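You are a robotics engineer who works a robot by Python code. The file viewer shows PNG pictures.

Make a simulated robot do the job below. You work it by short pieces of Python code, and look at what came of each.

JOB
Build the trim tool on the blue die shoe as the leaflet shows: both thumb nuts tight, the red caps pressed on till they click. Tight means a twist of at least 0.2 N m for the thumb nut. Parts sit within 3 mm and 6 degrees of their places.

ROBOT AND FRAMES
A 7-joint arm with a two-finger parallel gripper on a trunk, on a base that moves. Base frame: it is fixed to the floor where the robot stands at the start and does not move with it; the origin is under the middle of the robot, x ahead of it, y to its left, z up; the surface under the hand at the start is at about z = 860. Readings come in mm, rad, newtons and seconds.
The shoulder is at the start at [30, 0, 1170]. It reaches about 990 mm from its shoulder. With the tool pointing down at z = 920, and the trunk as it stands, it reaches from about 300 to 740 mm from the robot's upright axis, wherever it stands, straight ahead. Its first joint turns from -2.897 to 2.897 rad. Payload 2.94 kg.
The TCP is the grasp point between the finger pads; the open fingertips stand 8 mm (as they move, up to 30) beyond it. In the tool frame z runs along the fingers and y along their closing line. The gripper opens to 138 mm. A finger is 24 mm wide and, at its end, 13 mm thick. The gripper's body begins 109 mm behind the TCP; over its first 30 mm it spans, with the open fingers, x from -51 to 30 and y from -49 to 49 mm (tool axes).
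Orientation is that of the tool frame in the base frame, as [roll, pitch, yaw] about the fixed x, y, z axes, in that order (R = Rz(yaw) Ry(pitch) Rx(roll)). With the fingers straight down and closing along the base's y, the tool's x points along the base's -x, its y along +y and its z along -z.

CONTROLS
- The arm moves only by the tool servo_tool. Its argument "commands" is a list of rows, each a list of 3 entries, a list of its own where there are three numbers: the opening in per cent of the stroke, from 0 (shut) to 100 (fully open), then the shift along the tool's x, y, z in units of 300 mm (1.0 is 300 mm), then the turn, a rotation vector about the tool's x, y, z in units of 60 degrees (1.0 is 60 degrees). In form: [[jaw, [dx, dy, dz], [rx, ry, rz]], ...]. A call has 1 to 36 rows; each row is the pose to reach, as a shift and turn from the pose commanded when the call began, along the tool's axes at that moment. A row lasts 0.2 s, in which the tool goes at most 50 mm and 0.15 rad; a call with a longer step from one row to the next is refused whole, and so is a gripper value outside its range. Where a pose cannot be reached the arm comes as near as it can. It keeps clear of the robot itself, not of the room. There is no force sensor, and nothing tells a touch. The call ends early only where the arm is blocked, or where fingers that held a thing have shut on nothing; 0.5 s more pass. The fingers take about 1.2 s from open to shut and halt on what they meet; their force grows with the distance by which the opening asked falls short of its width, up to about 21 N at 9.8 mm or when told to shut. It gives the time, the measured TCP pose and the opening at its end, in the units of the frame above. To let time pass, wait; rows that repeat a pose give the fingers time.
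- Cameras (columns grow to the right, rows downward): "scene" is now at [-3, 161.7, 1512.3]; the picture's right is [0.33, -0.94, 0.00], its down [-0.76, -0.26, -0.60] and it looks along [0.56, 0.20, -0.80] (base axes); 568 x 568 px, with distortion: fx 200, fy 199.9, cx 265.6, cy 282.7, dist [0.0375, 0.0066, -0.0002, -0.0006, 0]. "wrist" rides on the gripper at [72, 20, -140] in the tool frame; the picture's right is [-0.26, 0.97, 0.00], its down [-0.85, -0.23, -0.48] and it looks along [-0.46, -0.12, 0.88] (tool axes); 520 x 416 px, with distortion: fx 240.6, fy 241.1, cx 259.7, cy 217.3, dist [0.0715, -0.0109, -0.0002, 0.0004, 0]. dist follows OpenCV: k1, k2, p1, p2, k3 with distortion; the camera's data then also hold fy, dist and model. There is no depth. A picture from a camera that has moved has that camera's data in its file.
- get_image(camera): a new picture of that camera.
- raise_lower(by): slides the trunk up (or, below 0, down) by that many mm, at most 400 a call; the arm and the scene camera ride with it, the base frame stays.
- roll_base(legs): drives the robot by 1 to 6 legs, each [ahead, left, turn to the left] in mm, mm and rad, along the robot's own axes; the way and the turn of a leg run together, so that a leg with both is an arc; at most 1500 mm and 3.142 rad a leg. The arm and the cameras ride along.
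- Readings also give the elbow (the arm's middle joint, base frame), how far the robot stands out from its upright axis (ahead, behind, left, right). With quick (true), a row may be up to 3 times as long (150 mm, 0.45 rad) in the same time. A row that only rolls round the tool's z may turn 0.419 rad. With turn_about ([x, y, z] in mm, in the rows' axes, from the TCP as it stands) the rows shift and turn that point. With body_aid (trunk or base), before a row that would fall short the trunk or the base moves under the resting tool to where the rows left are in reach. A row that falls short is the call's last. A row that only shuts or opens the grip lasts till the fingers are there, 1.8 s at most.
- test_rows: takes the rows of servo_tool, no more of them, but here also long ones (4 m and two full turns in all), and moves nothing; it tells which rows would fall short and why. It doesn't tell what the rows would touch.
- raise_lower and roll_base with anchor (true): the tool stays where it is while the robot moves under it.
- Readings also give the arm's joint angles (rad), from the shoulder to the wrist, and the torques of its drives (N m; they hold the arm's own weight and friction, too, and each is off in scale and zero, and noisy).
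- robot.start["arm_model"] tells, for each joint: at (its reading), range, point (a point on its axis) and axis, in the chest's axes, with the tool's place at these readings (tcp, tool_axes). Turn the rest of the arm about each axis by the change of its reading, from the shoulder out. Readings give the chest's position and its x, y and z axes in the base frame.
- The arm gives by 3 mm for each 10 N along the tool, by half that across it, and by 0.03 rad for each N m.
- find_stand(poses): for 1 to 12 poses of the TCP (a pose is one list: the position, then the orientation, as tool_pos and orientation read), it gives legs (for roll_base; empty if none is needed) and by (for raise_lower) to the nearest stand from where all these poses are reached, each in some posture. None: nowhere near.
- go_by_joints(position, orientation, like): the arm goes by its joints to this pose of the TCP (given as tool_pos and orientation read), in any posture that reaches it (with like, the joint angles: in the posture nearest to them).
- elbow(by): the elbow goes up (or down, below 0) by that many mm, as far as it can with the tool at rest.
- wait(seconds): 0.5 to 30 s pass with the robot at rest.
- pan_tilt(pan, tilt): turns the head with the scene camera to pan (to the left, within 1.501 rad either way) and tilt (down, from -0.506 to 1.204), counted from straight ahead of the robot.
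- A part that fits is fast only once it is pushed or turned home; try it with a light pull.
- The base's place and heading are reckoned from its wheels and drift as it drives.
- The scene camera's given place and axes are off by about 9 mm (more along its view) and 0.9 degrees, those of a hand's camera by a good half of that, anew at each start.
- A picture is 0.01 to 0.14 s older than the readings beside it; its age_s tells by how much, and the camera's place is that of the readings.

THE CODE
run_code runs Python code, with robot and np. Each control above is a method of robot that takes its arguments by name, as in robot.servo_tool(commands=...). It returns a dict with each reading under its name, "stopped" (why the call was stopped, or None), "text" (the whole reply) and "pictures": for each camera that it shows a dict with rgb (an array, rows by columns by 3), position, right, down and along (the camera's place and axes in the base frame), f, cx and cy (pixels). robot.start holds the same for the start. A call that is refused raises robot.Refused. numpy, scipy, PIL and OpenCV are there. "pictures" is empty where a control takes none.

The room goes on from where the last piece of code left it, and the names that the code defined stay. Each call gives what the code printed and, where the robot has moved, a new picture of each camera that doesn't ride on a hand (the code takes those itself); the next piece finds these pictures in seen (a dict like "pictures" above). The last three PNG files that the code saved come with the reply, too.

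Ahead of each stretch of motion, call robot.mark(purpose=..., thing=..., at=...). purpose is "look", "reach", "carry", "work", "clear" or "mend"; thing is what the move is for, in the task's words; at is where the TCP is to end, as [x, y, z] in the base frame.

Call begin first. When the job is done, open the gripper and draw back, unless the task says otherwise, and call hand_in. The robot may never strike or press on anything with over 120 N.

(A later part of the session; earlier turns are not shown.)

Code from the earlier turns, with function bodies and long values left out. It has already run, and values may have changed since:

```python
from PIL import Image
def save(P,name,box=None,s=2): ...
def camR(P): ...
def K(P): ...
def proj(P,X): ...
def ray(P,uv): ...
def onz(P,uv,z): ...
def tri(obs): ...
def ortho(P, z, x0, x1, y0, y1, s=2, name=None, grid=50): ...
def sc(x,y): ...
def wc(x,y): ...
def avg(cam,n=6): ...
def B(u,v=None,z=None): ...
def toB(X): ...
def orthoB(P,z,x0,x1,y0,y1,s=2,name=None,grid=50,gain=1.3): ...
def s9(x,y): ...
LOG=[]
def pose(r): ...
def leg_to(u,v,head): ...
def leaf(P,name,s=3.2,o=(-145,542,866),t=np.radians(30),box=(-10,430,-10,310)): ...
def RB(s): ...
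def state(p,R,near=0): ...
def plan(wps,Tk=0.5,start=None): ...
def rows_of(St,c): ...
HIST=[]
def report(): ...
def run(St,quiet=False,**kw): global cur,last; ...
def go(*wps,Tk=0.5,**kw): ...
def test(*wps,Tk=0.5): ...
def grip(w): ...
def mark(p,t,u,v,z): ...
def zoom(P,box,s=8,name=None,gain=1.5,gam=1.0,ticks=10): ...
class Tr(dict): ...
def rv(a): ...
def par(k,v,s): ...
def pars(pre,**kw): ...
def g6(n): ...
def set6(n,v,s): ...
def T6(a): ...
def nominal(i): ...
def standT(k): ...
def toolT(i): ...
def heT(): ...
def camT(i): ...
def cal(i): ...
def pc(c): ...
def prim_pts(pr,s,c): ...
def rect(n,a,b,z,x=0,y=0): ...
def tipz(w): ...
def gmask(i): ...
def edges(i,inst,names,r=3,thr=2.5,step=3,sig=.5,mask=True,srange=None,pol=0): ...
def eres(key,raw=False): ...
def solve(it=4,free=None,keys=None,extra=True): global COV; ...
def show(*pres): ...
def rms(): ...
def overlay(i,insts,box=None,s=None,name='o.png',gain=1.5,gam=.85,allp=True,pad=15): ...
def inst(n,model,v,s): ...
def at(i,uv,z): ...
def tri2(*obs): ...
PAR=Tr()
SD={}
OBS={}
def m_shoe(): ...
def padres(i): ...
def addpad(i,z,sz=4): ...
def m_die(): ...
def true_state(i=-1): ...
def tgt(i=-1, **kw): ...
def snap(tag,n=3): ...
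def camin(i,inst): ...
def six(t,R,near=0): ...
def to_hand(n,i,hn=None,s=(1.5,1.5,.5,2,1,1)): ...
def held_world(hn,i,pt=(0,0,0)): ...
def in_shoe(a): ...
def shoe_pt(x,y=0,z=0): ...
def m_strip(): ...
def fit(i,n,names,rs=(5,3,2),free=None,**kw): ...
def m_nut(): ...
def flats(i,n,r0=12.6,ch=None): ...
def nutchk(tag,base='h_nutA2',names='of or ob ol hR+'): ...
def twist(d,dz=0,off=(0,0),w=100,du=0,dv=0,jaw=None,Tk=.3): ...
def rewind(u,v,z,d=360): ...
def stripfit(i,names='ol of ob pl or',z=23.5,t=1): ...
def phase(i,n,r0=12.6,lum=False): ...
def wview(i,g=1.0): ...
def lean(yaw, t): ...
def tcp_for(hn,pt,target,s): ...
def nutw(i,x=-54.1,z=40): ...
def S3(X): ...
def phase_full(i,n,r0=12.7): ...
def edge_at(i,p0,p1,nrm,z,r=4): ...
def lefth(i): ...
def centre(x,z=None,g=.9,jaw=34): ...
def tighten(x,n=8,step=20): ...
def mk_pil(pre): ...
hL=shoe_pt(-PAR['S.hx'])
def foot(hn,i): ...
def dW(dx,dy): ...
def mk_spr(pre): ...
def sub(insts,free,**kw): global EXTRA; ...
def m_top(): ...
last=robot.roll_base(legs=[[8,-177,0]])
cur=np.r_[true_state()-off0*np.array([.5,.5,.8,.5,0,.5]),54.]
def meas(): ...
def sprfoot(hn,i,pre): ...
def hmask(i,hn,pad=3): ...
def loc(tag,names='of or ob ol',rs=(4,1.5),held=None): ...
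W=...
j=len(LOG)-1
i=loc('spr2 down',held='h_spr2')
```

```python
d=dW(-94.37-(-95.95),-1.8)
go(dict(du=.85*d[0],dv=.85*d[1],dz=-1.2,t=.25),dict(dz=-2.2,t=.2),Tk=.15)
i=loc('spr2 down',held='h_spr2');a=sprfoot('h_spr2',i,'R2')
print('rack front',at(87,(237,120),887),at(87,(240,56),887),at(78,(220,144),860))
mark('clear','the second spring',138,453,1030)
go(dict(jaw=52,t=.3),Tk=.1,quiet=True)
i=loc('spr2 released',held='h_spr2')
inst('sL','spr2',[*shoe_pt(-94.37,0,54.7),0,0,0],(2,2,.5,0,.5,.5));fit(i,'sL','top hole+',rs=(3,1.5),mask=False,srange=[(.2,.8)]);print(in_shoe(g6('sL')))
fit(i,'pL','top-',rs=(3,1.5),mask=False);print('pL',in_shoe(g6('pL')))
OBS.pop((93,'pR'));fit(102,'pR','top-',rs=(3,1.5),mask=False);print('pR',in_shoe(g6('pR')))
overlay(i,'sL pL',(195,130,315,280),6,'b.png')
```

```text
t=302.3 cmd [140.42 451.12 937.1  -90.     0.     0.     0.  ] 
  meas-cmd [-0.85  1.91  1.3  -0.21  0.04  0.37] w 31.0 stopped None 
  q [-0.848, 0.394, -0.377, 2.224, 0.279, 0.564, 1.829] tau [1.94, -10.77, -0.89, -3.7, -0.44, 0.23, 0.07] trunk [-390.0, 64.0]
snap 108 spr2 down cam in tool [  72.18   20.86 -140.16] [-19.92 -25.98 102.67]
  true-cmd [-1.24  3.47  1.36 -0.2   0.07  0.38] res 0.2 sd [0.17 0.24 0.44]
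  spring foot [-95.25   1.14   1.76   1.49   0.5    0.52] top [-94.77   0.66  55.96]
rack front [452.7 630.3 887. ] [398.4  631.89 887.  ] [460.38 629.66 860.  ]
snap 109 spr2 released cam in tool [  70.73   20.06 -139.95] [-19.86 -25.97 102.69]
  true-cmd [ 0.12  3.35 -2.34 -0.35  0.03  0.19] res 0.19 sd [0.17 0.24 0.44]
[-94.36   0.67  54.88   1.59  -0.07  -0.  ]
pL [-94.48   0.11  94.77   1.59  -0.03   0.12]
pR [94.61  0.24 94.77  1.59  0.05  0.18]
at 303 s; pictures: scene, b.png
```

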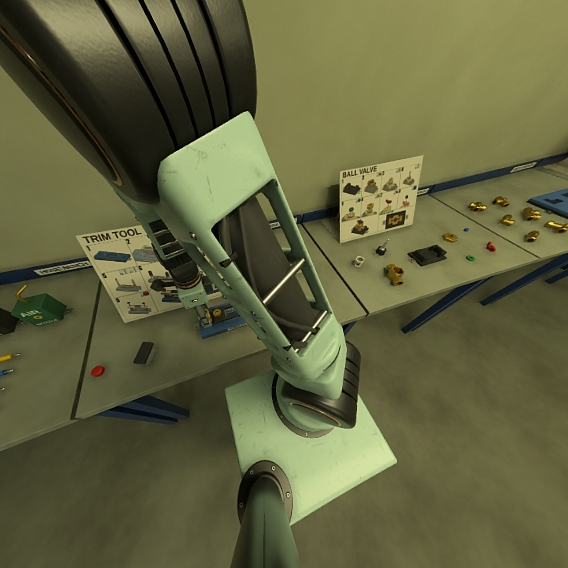

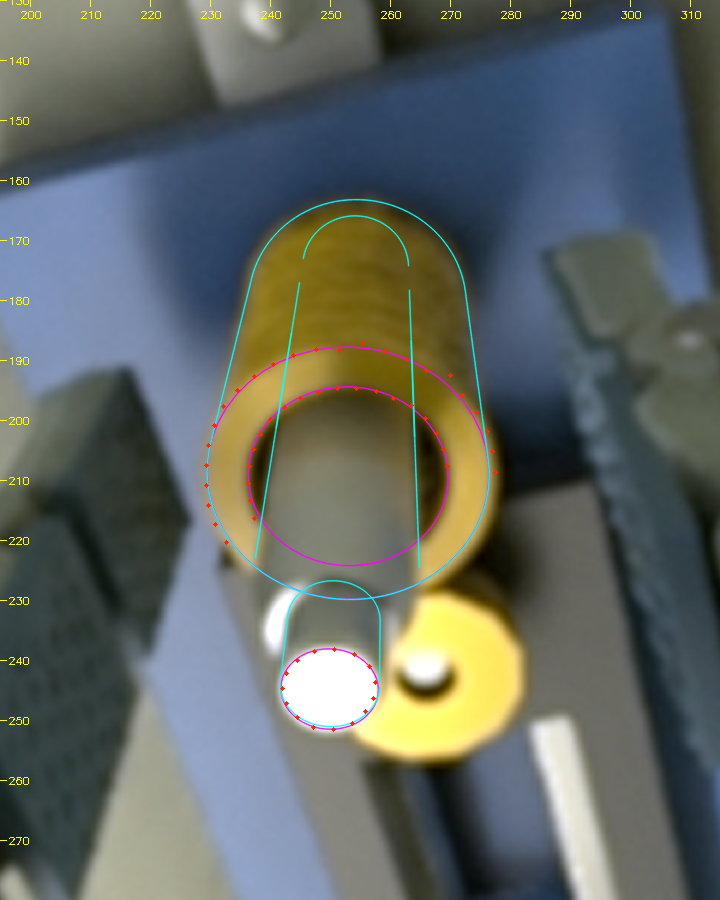

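```python
mark('reach','the top plate',497,571,892)
go(dict(z=1030,sp=140),dict(u=390,v=490,z=1030,jaw=70),dict(u=496.5,v=570,z=975,sp=190),dict(z=920,sp=85))
P=snap('over top');i=len(LOG)-1
for r in (5,1.5):
    edges(i,'top','hL+ hR+ of ob ol or pl',r);solve(free=(f'v{i}.',),keys=[(i,'top')],extra=False,rb=r*.6)
print(true_state(),true_state()-cur[:6]);overlay(i,'top',(110,0,430,300),s=3.5,name='a.png',gain=1.1)
```

```text
t=307.1 cmd [496.5 570.  920.  -90.    0.    0.   70. ] 
  meas-cmd [-0.94  1.28 -1.76 -0.03 -0.09 -0.14] w 70.3 stopped None 
  q [-0.052, 0.674, -0.531, 1.874, 0.489, 0.726, 0.81] tau [-0.02, -17.49, -2.96, -6.0, -0.24, -0.13, 0.2] trunk [-390.0, 64.0]
snap 110 over top cam in tool [  72.42   19.35 -139.85] [-19.91 -26.04 102.83]
[496.24 570.01 918.71 -90.16  -0.12  -0.17] [-0.26  0.01 -1.29 -0.16 -0.12 -0.17]
at 307 s; pictures: scene, a.png
```

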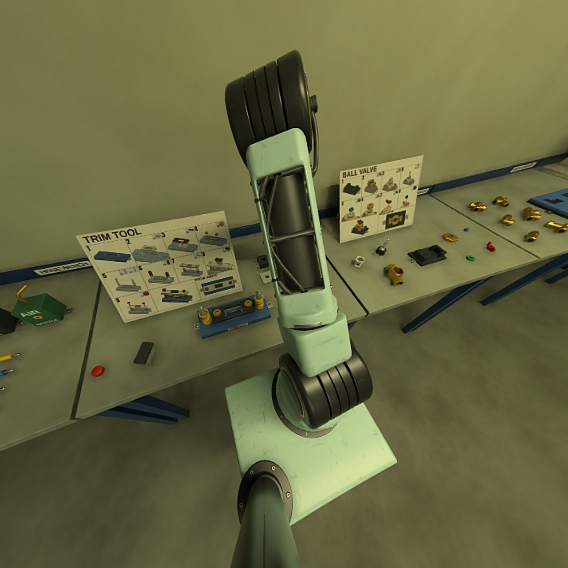

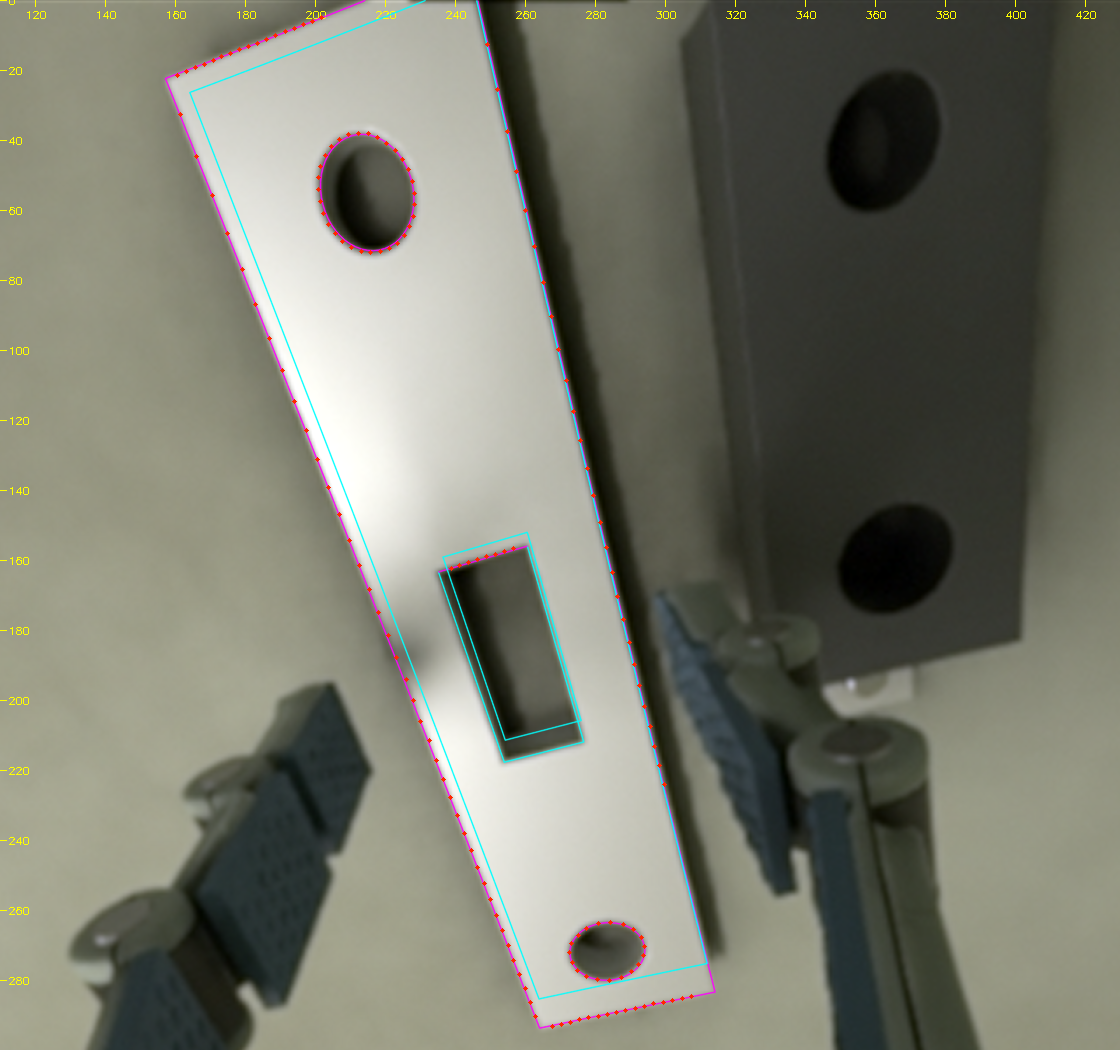

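```python
go(tgt(u=PAR['top.0']-1.2,v=PAR['top.1']-.3,z=905,yaw=PAR['top.3']-90,tu=0,tv=0,sp=45),tgt(z=892.3,sp=45),Tk=.3)
P=snap('at top');i=len(LOG)-1
for r in (4,1.5):
    edges(i,'top','hL+ hR+ of ob ol or pl',r);solve(free=(f'v{i}.',),keys=[(i,'top')],extra=False,rb=r*.6)
print(true_state())
grip(0)
P=snap('top gripped');j=len(LOG)-1
to_hand('top',i,s=(2,2,.5,1,.5,.5));fit(j,'h_top','hL+ hR+ of ob or pl',rs=(4,1.5));show('h_top')
overlay(j,'h_top',(110,0,430,320),s=3.3,name='a.png',gain=1.1)
```

```text
t=308.6 cmd [497.24 570.78 893.59 -89.75   0.12   0.17  70.  ] 
  meas-cmd [ 0.82  1.54 -1.75 -0.23 -0.08  0.14] w 70.3 stopped None 
  q [-0.014, 0.724, -0.49, 1.871, 0.527, 0.679, 0.773] tau [0.4, -17.71, -2.45, -6.09, -0.18, -0.06, 0.1] trunk [-390.0, 64.0]
snap 111 at top cam in tool [  72.65   19.15 -140.13] [-19.84 -25.94 102.83]
[497.81 571.06 892.28 -90.13   0.03   0.35]
t=309.6 cmd [497.24 570.78 893.59 -89.75   0.12   0.17   0.  ] 
  meas-cmd [ 0.68  1.55 -1.65 -0.23 -0.08  0.14] w 53.9 stopped None 
  q [-0.014, 0.724, -0.49, 1.869, 0.527, 0.679, 0.775] tau [0.55, -17.89, -2.39, -5.5, -0.21, -0.22, -0.11] trunk [-390.0, 64.0]
snap 112 top gripped cam in tool [  72.64   19.29 -140.13] [-19.81 -25.96 102.82]
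h_top 0=-0.04(0.11) 1=0.61(0.10) 2=-20.29(0.22) 3=90.29(0.07) 4=0.36(0.12) 5=-0.01(0.41)
at 310 s; pictures: scene, a.png
```

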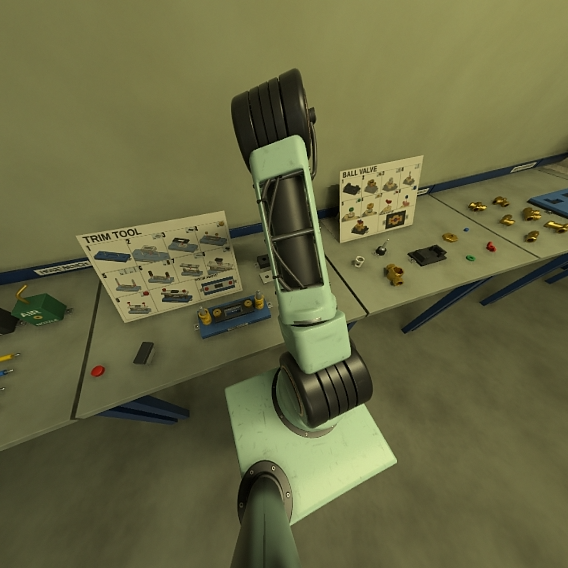

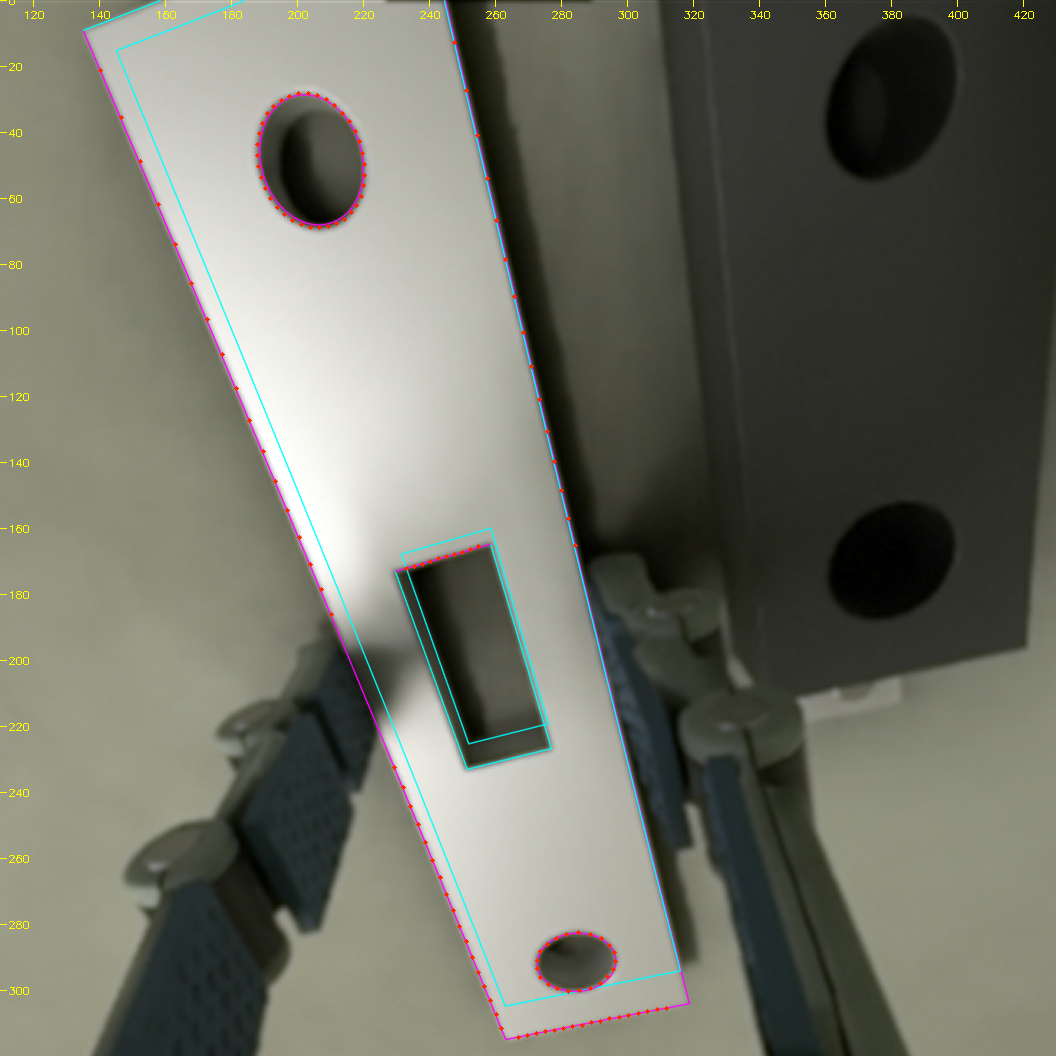

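```python
c=shoe_pt(0);mark('carry','the top plate onto the pillars',c[0],c[1],967)
go(dict(z=915,sp=70),dict(z=960,v=560,sp=150),dict(u=485,v=480,z=1045,sp=170),dict(u=c[0]-.6,v=c[1]-2,z=1045,yaw=-91.6,sp=170),dict(z=1017,sp=50),Tk=.5)
snap('top over pillars');i=len(LOG)-1
inst('h_top2','top',g6('h_top'),(1,1,1,.5,2,1));fit(i,'h_top2','hL+ hR+ of ob or pl',rs=(4,1.5));show('h_top2');hmask(i,'h_top2')
overlay(i,'h_top2 shoe pL pR',(110,0,430,320),s=3.3,name='a.png',gain=1.3)
```

```text
t=314.0 cmd [ 231.66  449.37 1017.    -91.6     0.12    0.17    0.  ] 
  meas-cmd [-0.65  1.76 -1.75 -0.38  0.15 -0.15] w 53.9 stopped None 
  q [-0.686, 0.117, -0.419, 2.293, 0.07, 0.738, 1.815] tau [0.02, -11.21, 0.27, -7.96, -0.26, -0.06, 0.14] trunk [-390.0, 64.0]
snap 113 top over pillars cam in tool [  72.15   19.42 -140.51] [-19.85 -26.04 102.76]
h_top2 0=-0.08(0.11) 1=0.65(0.10) 2=-20.30(0.25) 3=90.29(0.07) 4=0.34(0.14) 5=0.07(0.58)
at 314 s; pictures: scene, a.png
```

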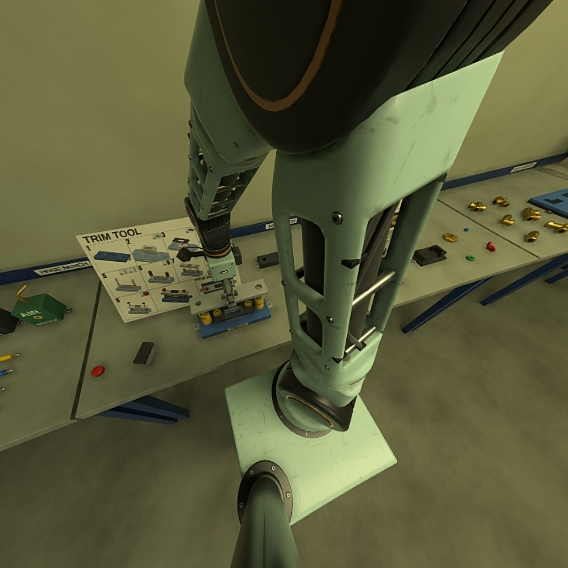

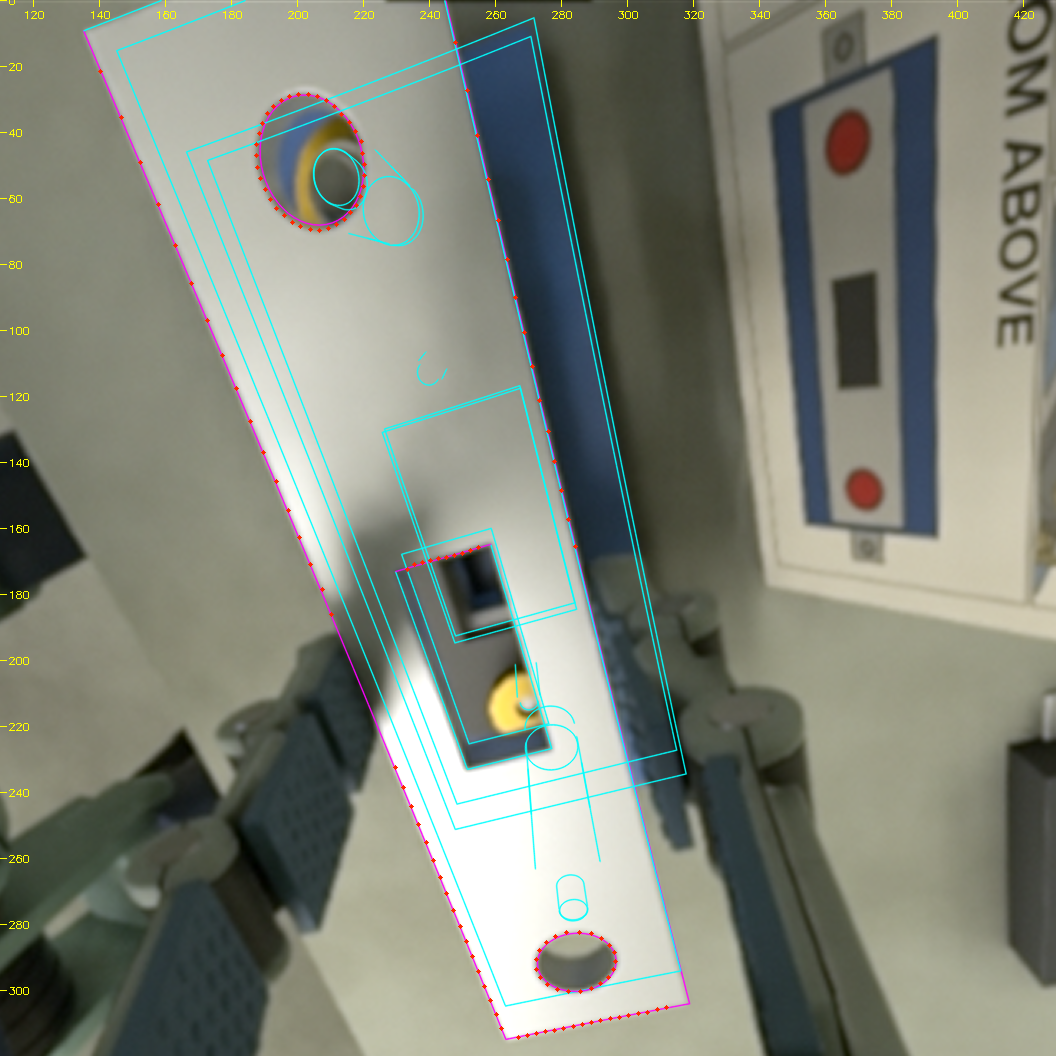

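```python
inst('nA','nut',[*shoe_pt(54.15,0,37.8),0,0,0],[0]*6)
def loc_top(i,tips=False):
    for r in (4,1.5):
        edges(i,'shoe','ob ol',r)
        if tips: edges(i,'pL','top',min(r,2.5),mask=False,thr=2)
        solve(free=(f'v{i}.',),keys=[k for k in OBS if k[0]==i and not k[1].startswith('h_')],extra=False,rb=r*.6)
    print('  true-cmd',true_state()-cur[:6],'sd',np.round([SD[f'v{i}.{k}'] for k in range(4)],2))
def topoff(i,hn='h_top2'):
    o=[in_shoe(held_world(hn,i,(x,0,-12.))) for x in(-94.3,94.3)];print('  L',o[0],'\n  R',o[1]);return (o[0]+o[1])/2
loc_top(113);a=topoff(113)
d=dW(-a[0],.1-a[1])
go(dict(du=.9*d[0],dv=.9*d[1],dyaw=-.8*a[3],dtv=-a[5]*.8,dz=-6,sp=25),dict(dz=-(a[2]-6-85.5),sp=25),Tk=.2)
snap('top on tips');i=len(LOG)-1;hmask(i,'h_top2');loc_top(i);a=topoff(i)
Image.fromarray(np.hstack([overlay(i,'h_top2 pL',(175,15,235,80),10,None,gain=1.8),overlay(i,'h_top2 pR',(255,260,315,325),10,None,gain=1.2)])).save('b.png')
Image.fromarray(np.hstack([zoom(LOG[i],(175,15,235,80),10,gain=1.8),zoom(LOG[i],(255,260,315,325),10,gain=1.2)])).save('a.png')
```

```text
true-cmd [-0.96  1.98 -1.4  -0.42  0.16 -0.12] sd [0.3  0.27 0.49 0.08]
  L [-95.17   0.41 103.65  -0.14   0.34  -0.28] 
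  R [ 93.42  -0.05 104.58  -0.14   0.34  -0.28]
t=315.5 cmd [232.45 449.27 998.39 -91.49   0.12   0.4    0.  ] 
  meas-cmd [ 1.38  1.72 -1.23 -0.5   0.15 -0.38] w 53.9 stopped None 
  q [-0.672, 0.161, -0.412, 2.313, 0.101, 0.679, 1.782] tau [0.82, -10.81, -0.31, -7.58, -0.14, -0.15, 0.13] trunk [-390.0, 64.0]
snap 114 top on tips cam in tool [  73.     19.34 -140.41] [-19.85 -26.08 102.63]
  true-cmd [ 0.9   2.17 -0.94 -0.48  0.13 -0.38] sd [0.5  0.26 0.5  0.08]
  L [-92.52   0.49  85.45  -0.09   0.31  -0.31] 
  R [96.08  0.19 86.48 -0.09  0.31 -0.31]
at 315 s; pictures: scene, b.png, a.png
```

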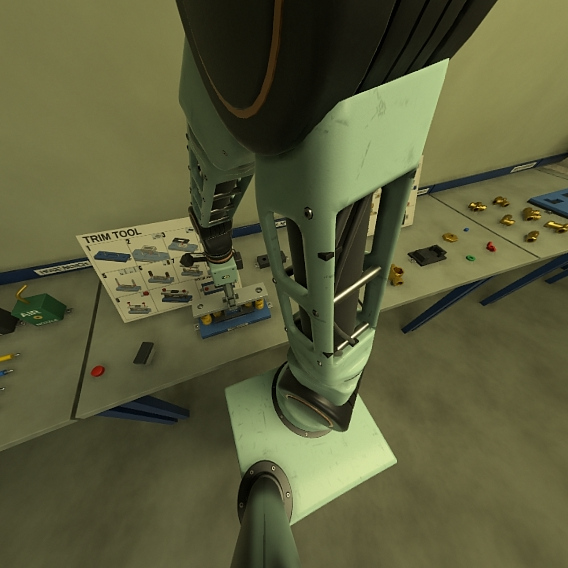

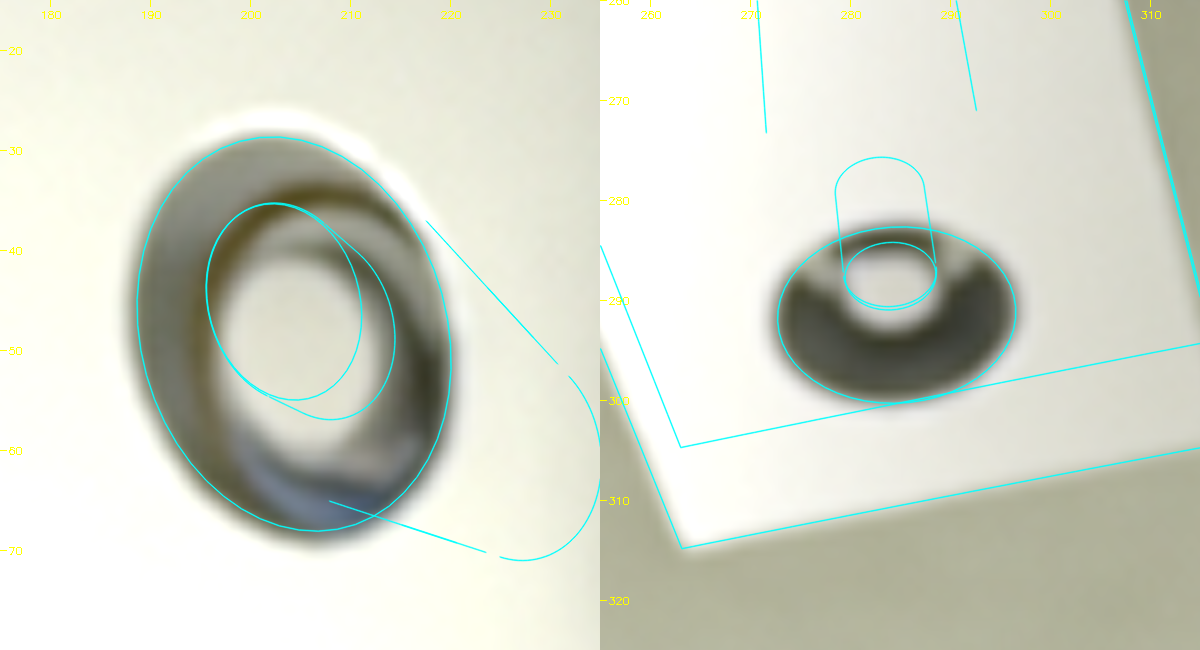

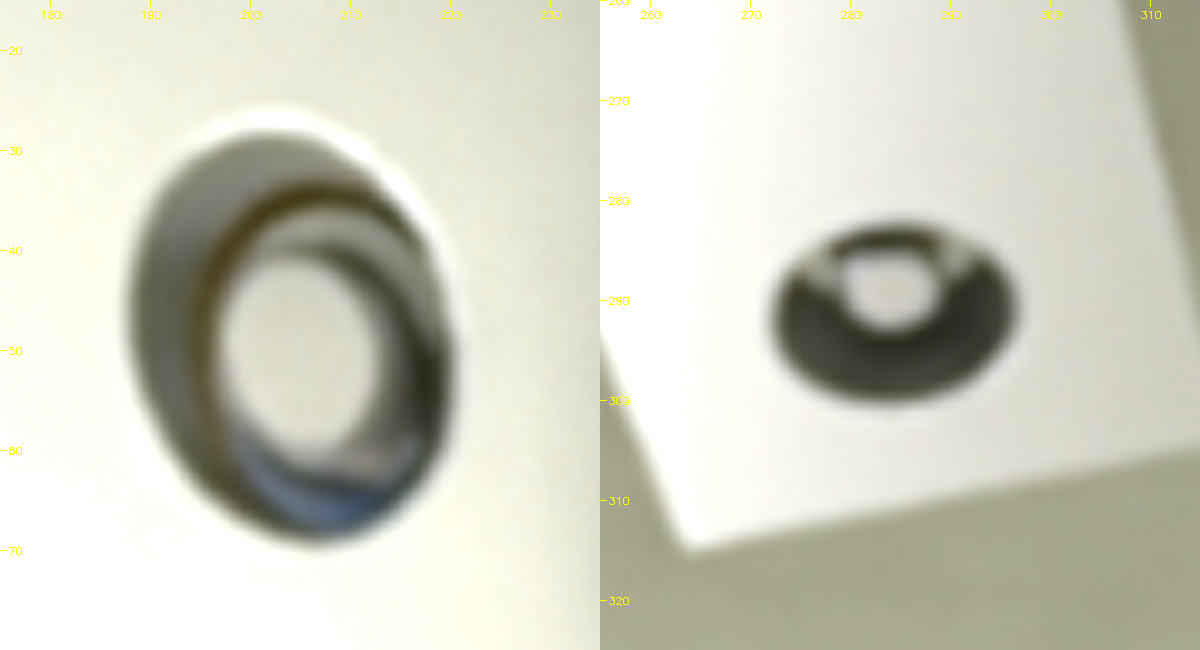

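```python
import inspect
zoom(LOG[114],(0,0,520,416),2.5,'a.png',ticks=50)
overlay(114,'shoe h_top2 pL pR sL sR',(0,0,520,416),2.5,'b.png')
print(true_state(), cur); topoff(114)
print(robot.start.keys())
```

```text
[233.34 451.45 997.45 -91.97   0.25   0.02] [232.45 449.27 998.39 -91.49   0.12   0.4    0.  ]
  L [-92.52   0.49  85.45  -0.09   0.31  -0.31] 
  R [96.08  0.19 86.48 -0.09  0.31 -0.31]
dict_keys(['stopped', 'text', 'time_s', 'tool_pos', 'orientation', 'gripper_width', 'joint angles', 'joint torques', 'elbow', 'trunk travel left (down, up)', 'robot x, y, heading', 'stands out', 'chest position', 'chest axes', 'head pan, tilt', 'pictures', 'arm_model'])
at 315 s; pictures: a.png, b.png
```

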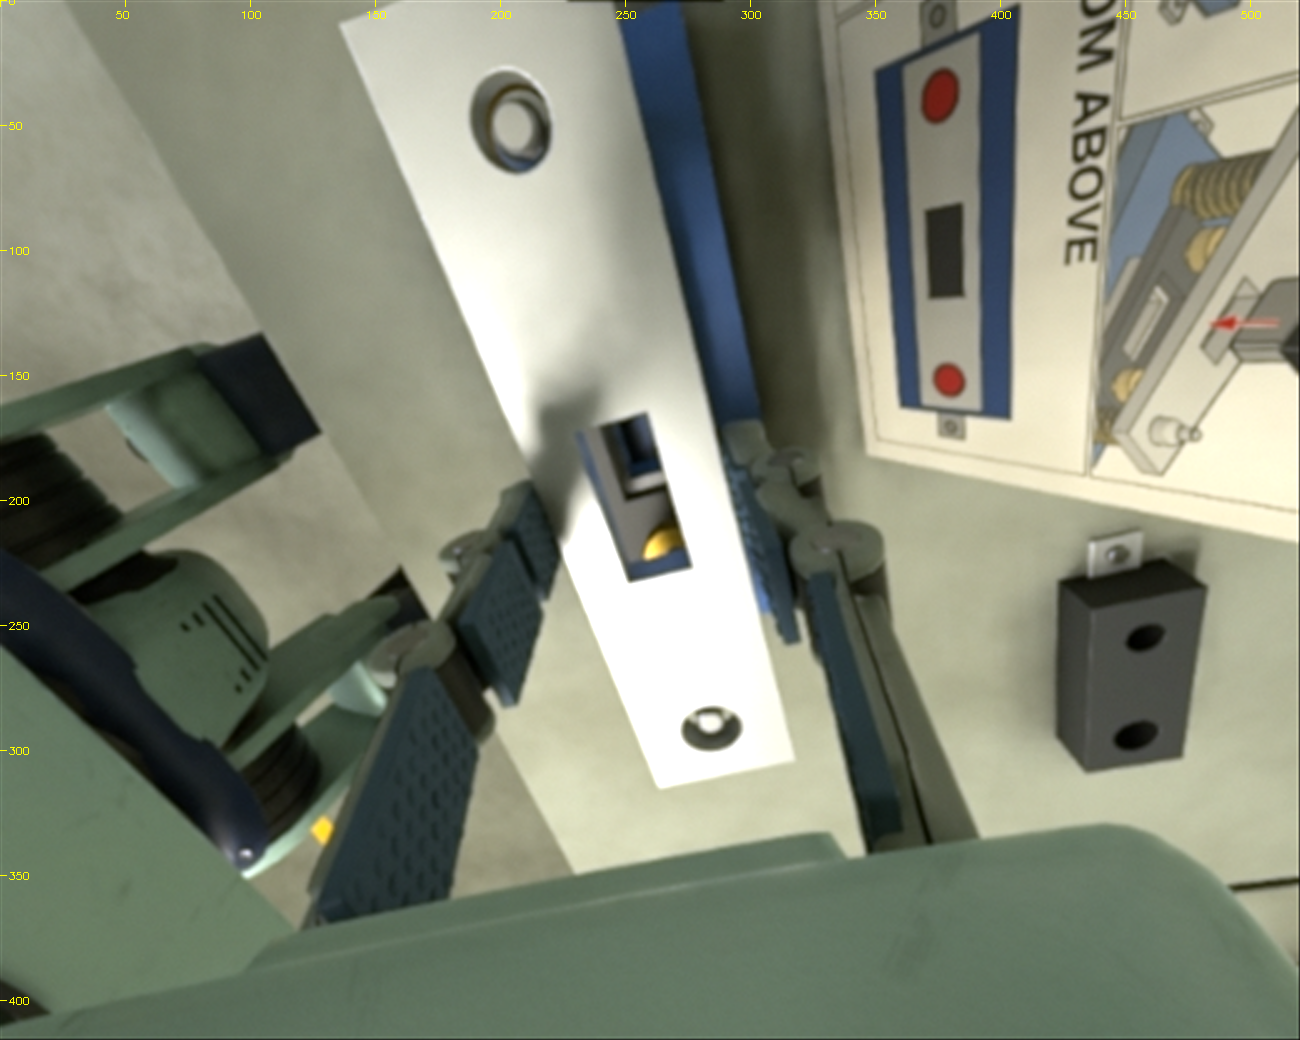

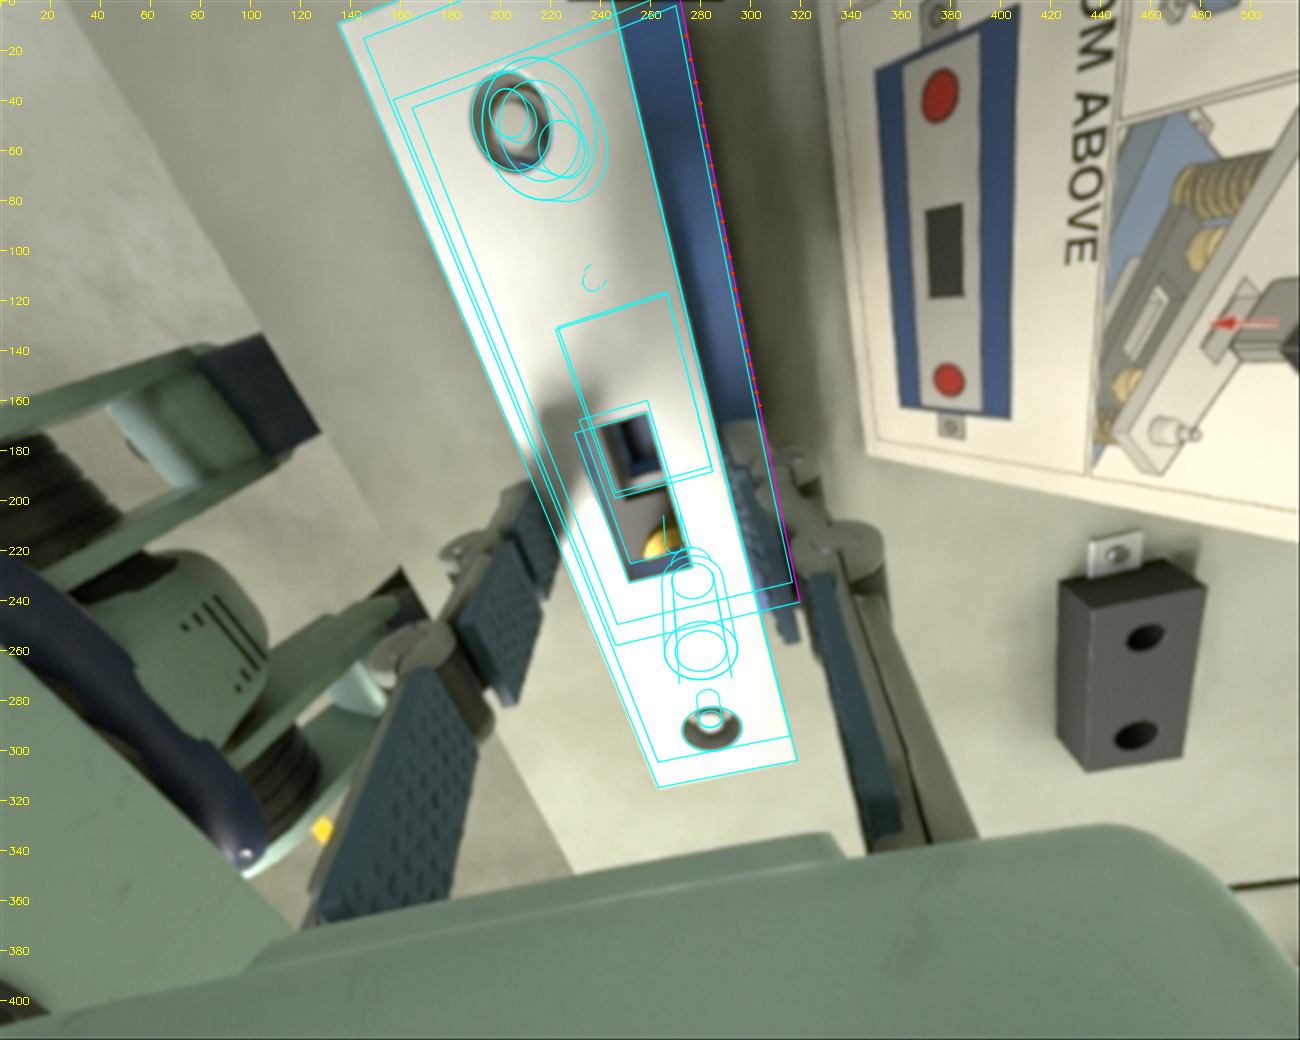

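```python
go(dict(du=0.3,dv=-0.2,dz=-1,sp=12),dict(dz=-11,sp=15))
snap('top down1');i=len(LOG)-1;hmask(i,'h_top2')
for r in (5,2.5,1.5):
    edges(i,'shoe','ob',r);edges(i,'pL','top',r,mask=False,thr=2)
    solve(free=(f'v{i}.',),keys=[k for k in OBS if k[0]==i and not k[1].startswith('h_')],extra=False,rb=r*.6)
print(true_state()-cur[:6]);topoff(i)
zoom(LOG[i],(0,0,520,416),2.5,'a.png',ticks=50,gain=1.1)
overlay(i,'shoe h_top2 pL pR',(120,0,340,330),3.5,'b.png',gain=1.1)
print(np.round(HIST[-2][3],2),np.round(HIST[-1][3],2))
```

```text
t=317.2 cmd [232.75 449.07 986.39 -91.49   0.12   0.4    0.  ] 
  meas-cmd [ 0.9   2.29 -1.73 -0.5   0.15 -0.26] w 53.9 stopped None 
  q [-0.716, 0.199, -0.466, 2.325, 0.148, 0.641, 1.735] tau [0.57, -11.02, -0.57, -7.14, -0.25, -0.09, 0.05] trunk [-390.0, 64.0]
snap 115 top down1 cam in tool [  72.06   19.61 -140.67] [-19.97 -26.11 102.7 ]
[ 0.91  2.4  -1.29 -0.5   0.15 -0.31]
  L [-92.24   0.57  73.21  -0.11   0.33  -0.24] 
  R [96.36  0.2  74.01 -0.11  0.33 -0.24]
[  0.82 -10.81  -0.31  -7.58  -0.14  -0.15   0.13] [  0.57 -11.02  -0.57  -7.14  -0.25  -0.09   0.05]
at 317 s; pictures: scene, a.png, b.png
```

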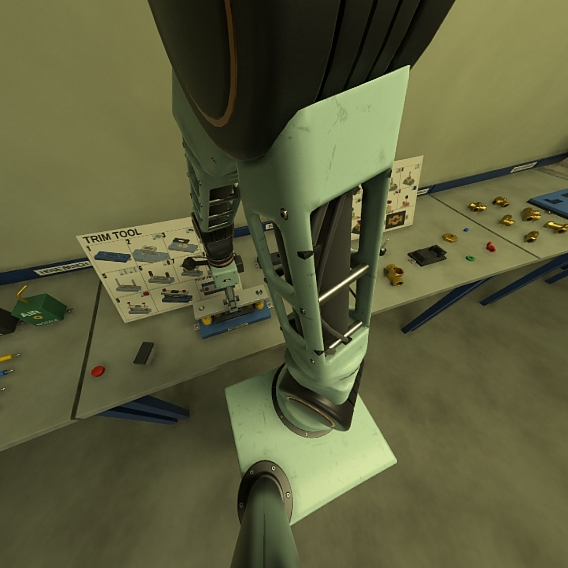

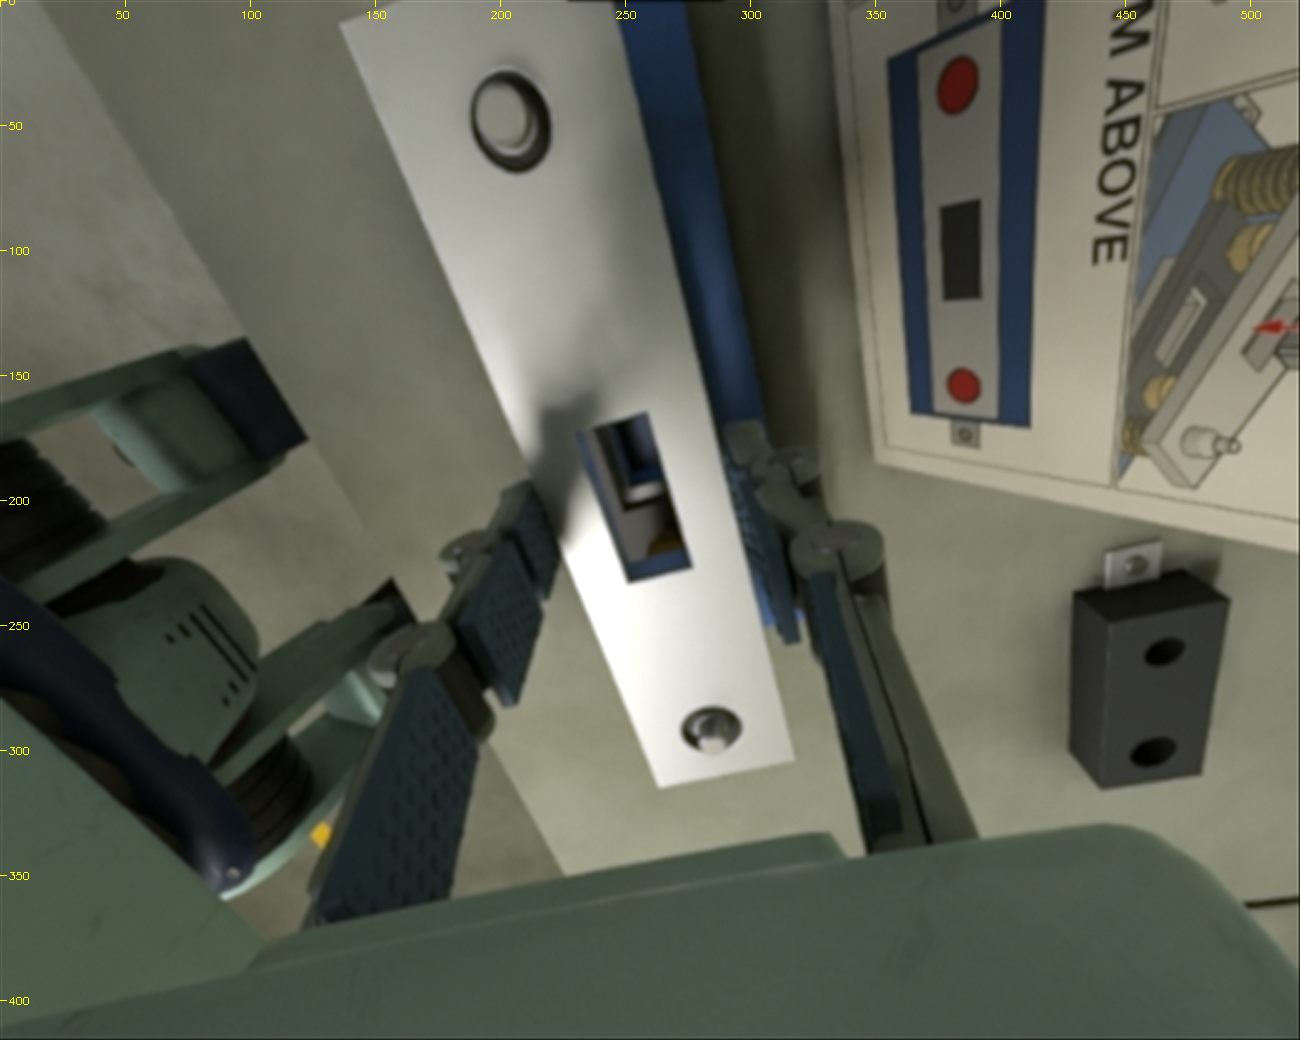

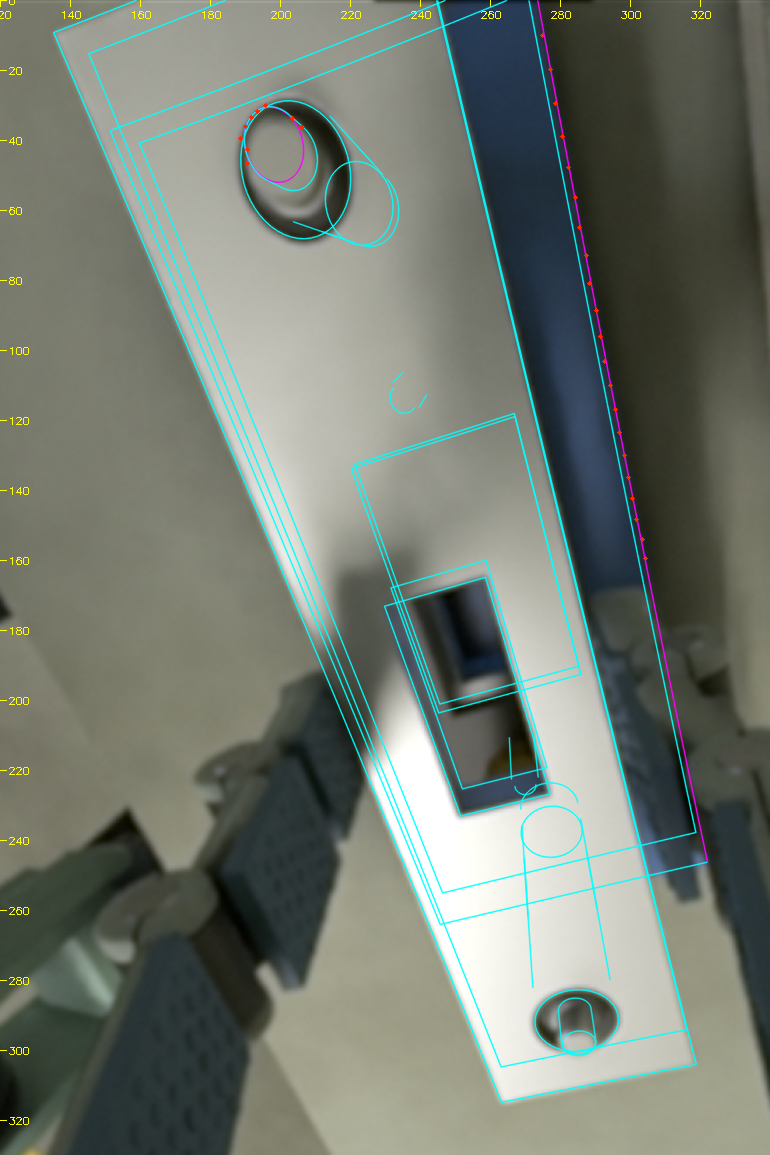

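```python
go(dict(dz=-19,sp=25))
snap('top down2');i=len(LOG)-1;hmask(i,'h_top2')
for r in (4,1.5):
    edges(i,'shoe','ob',r)
    solve(free=(f'v{i}.',),keys=[k for k in OBS if k[0]==i and not k[1].startswith('h_')],extra=False,rb=r*.6)
print(true_state()-cur[:6]);topoff(i)
zoom(LOG[i],(0,0,520,416),2.5,'a.png',ticks=50,gain=1.1)
overlay(i,'shoe h_top2 pL pR',(120,0,340,330),3.5,'b.png',gain=1.1)
```

```text
t=319.0 cmd [232.75 449.07 967.39 -91.49   0.12   0.4    0.  ] 
  meas-cmd [ 1.88  2.2   1.16 -0.5  -0.14 -0.2 ] w 53.9 stopped None 
  q [-0.689, 0.246, -0.447, 2.33, 0.194, 0.597, 1.689] tau [0.44, -8.62, -1.01, -6.26, -0.45, -0.72, 0.19] trunk [-390.0, 64.0]
snap 116 top down2 cam in tool [  72.75   19.2  -139.79] [-20.03 -25.96 102.63]
[ 1.56  2.52  1.15 -0.46 -0.09 -0.23]
  L [-91.64   0.49  56.77  -0.07   0.08  -0.17] 
  R [96.96  0.28 57.33 -0.07  0.08 -0.17]
at 319 s; pictures: scene, a.png, b.png
```

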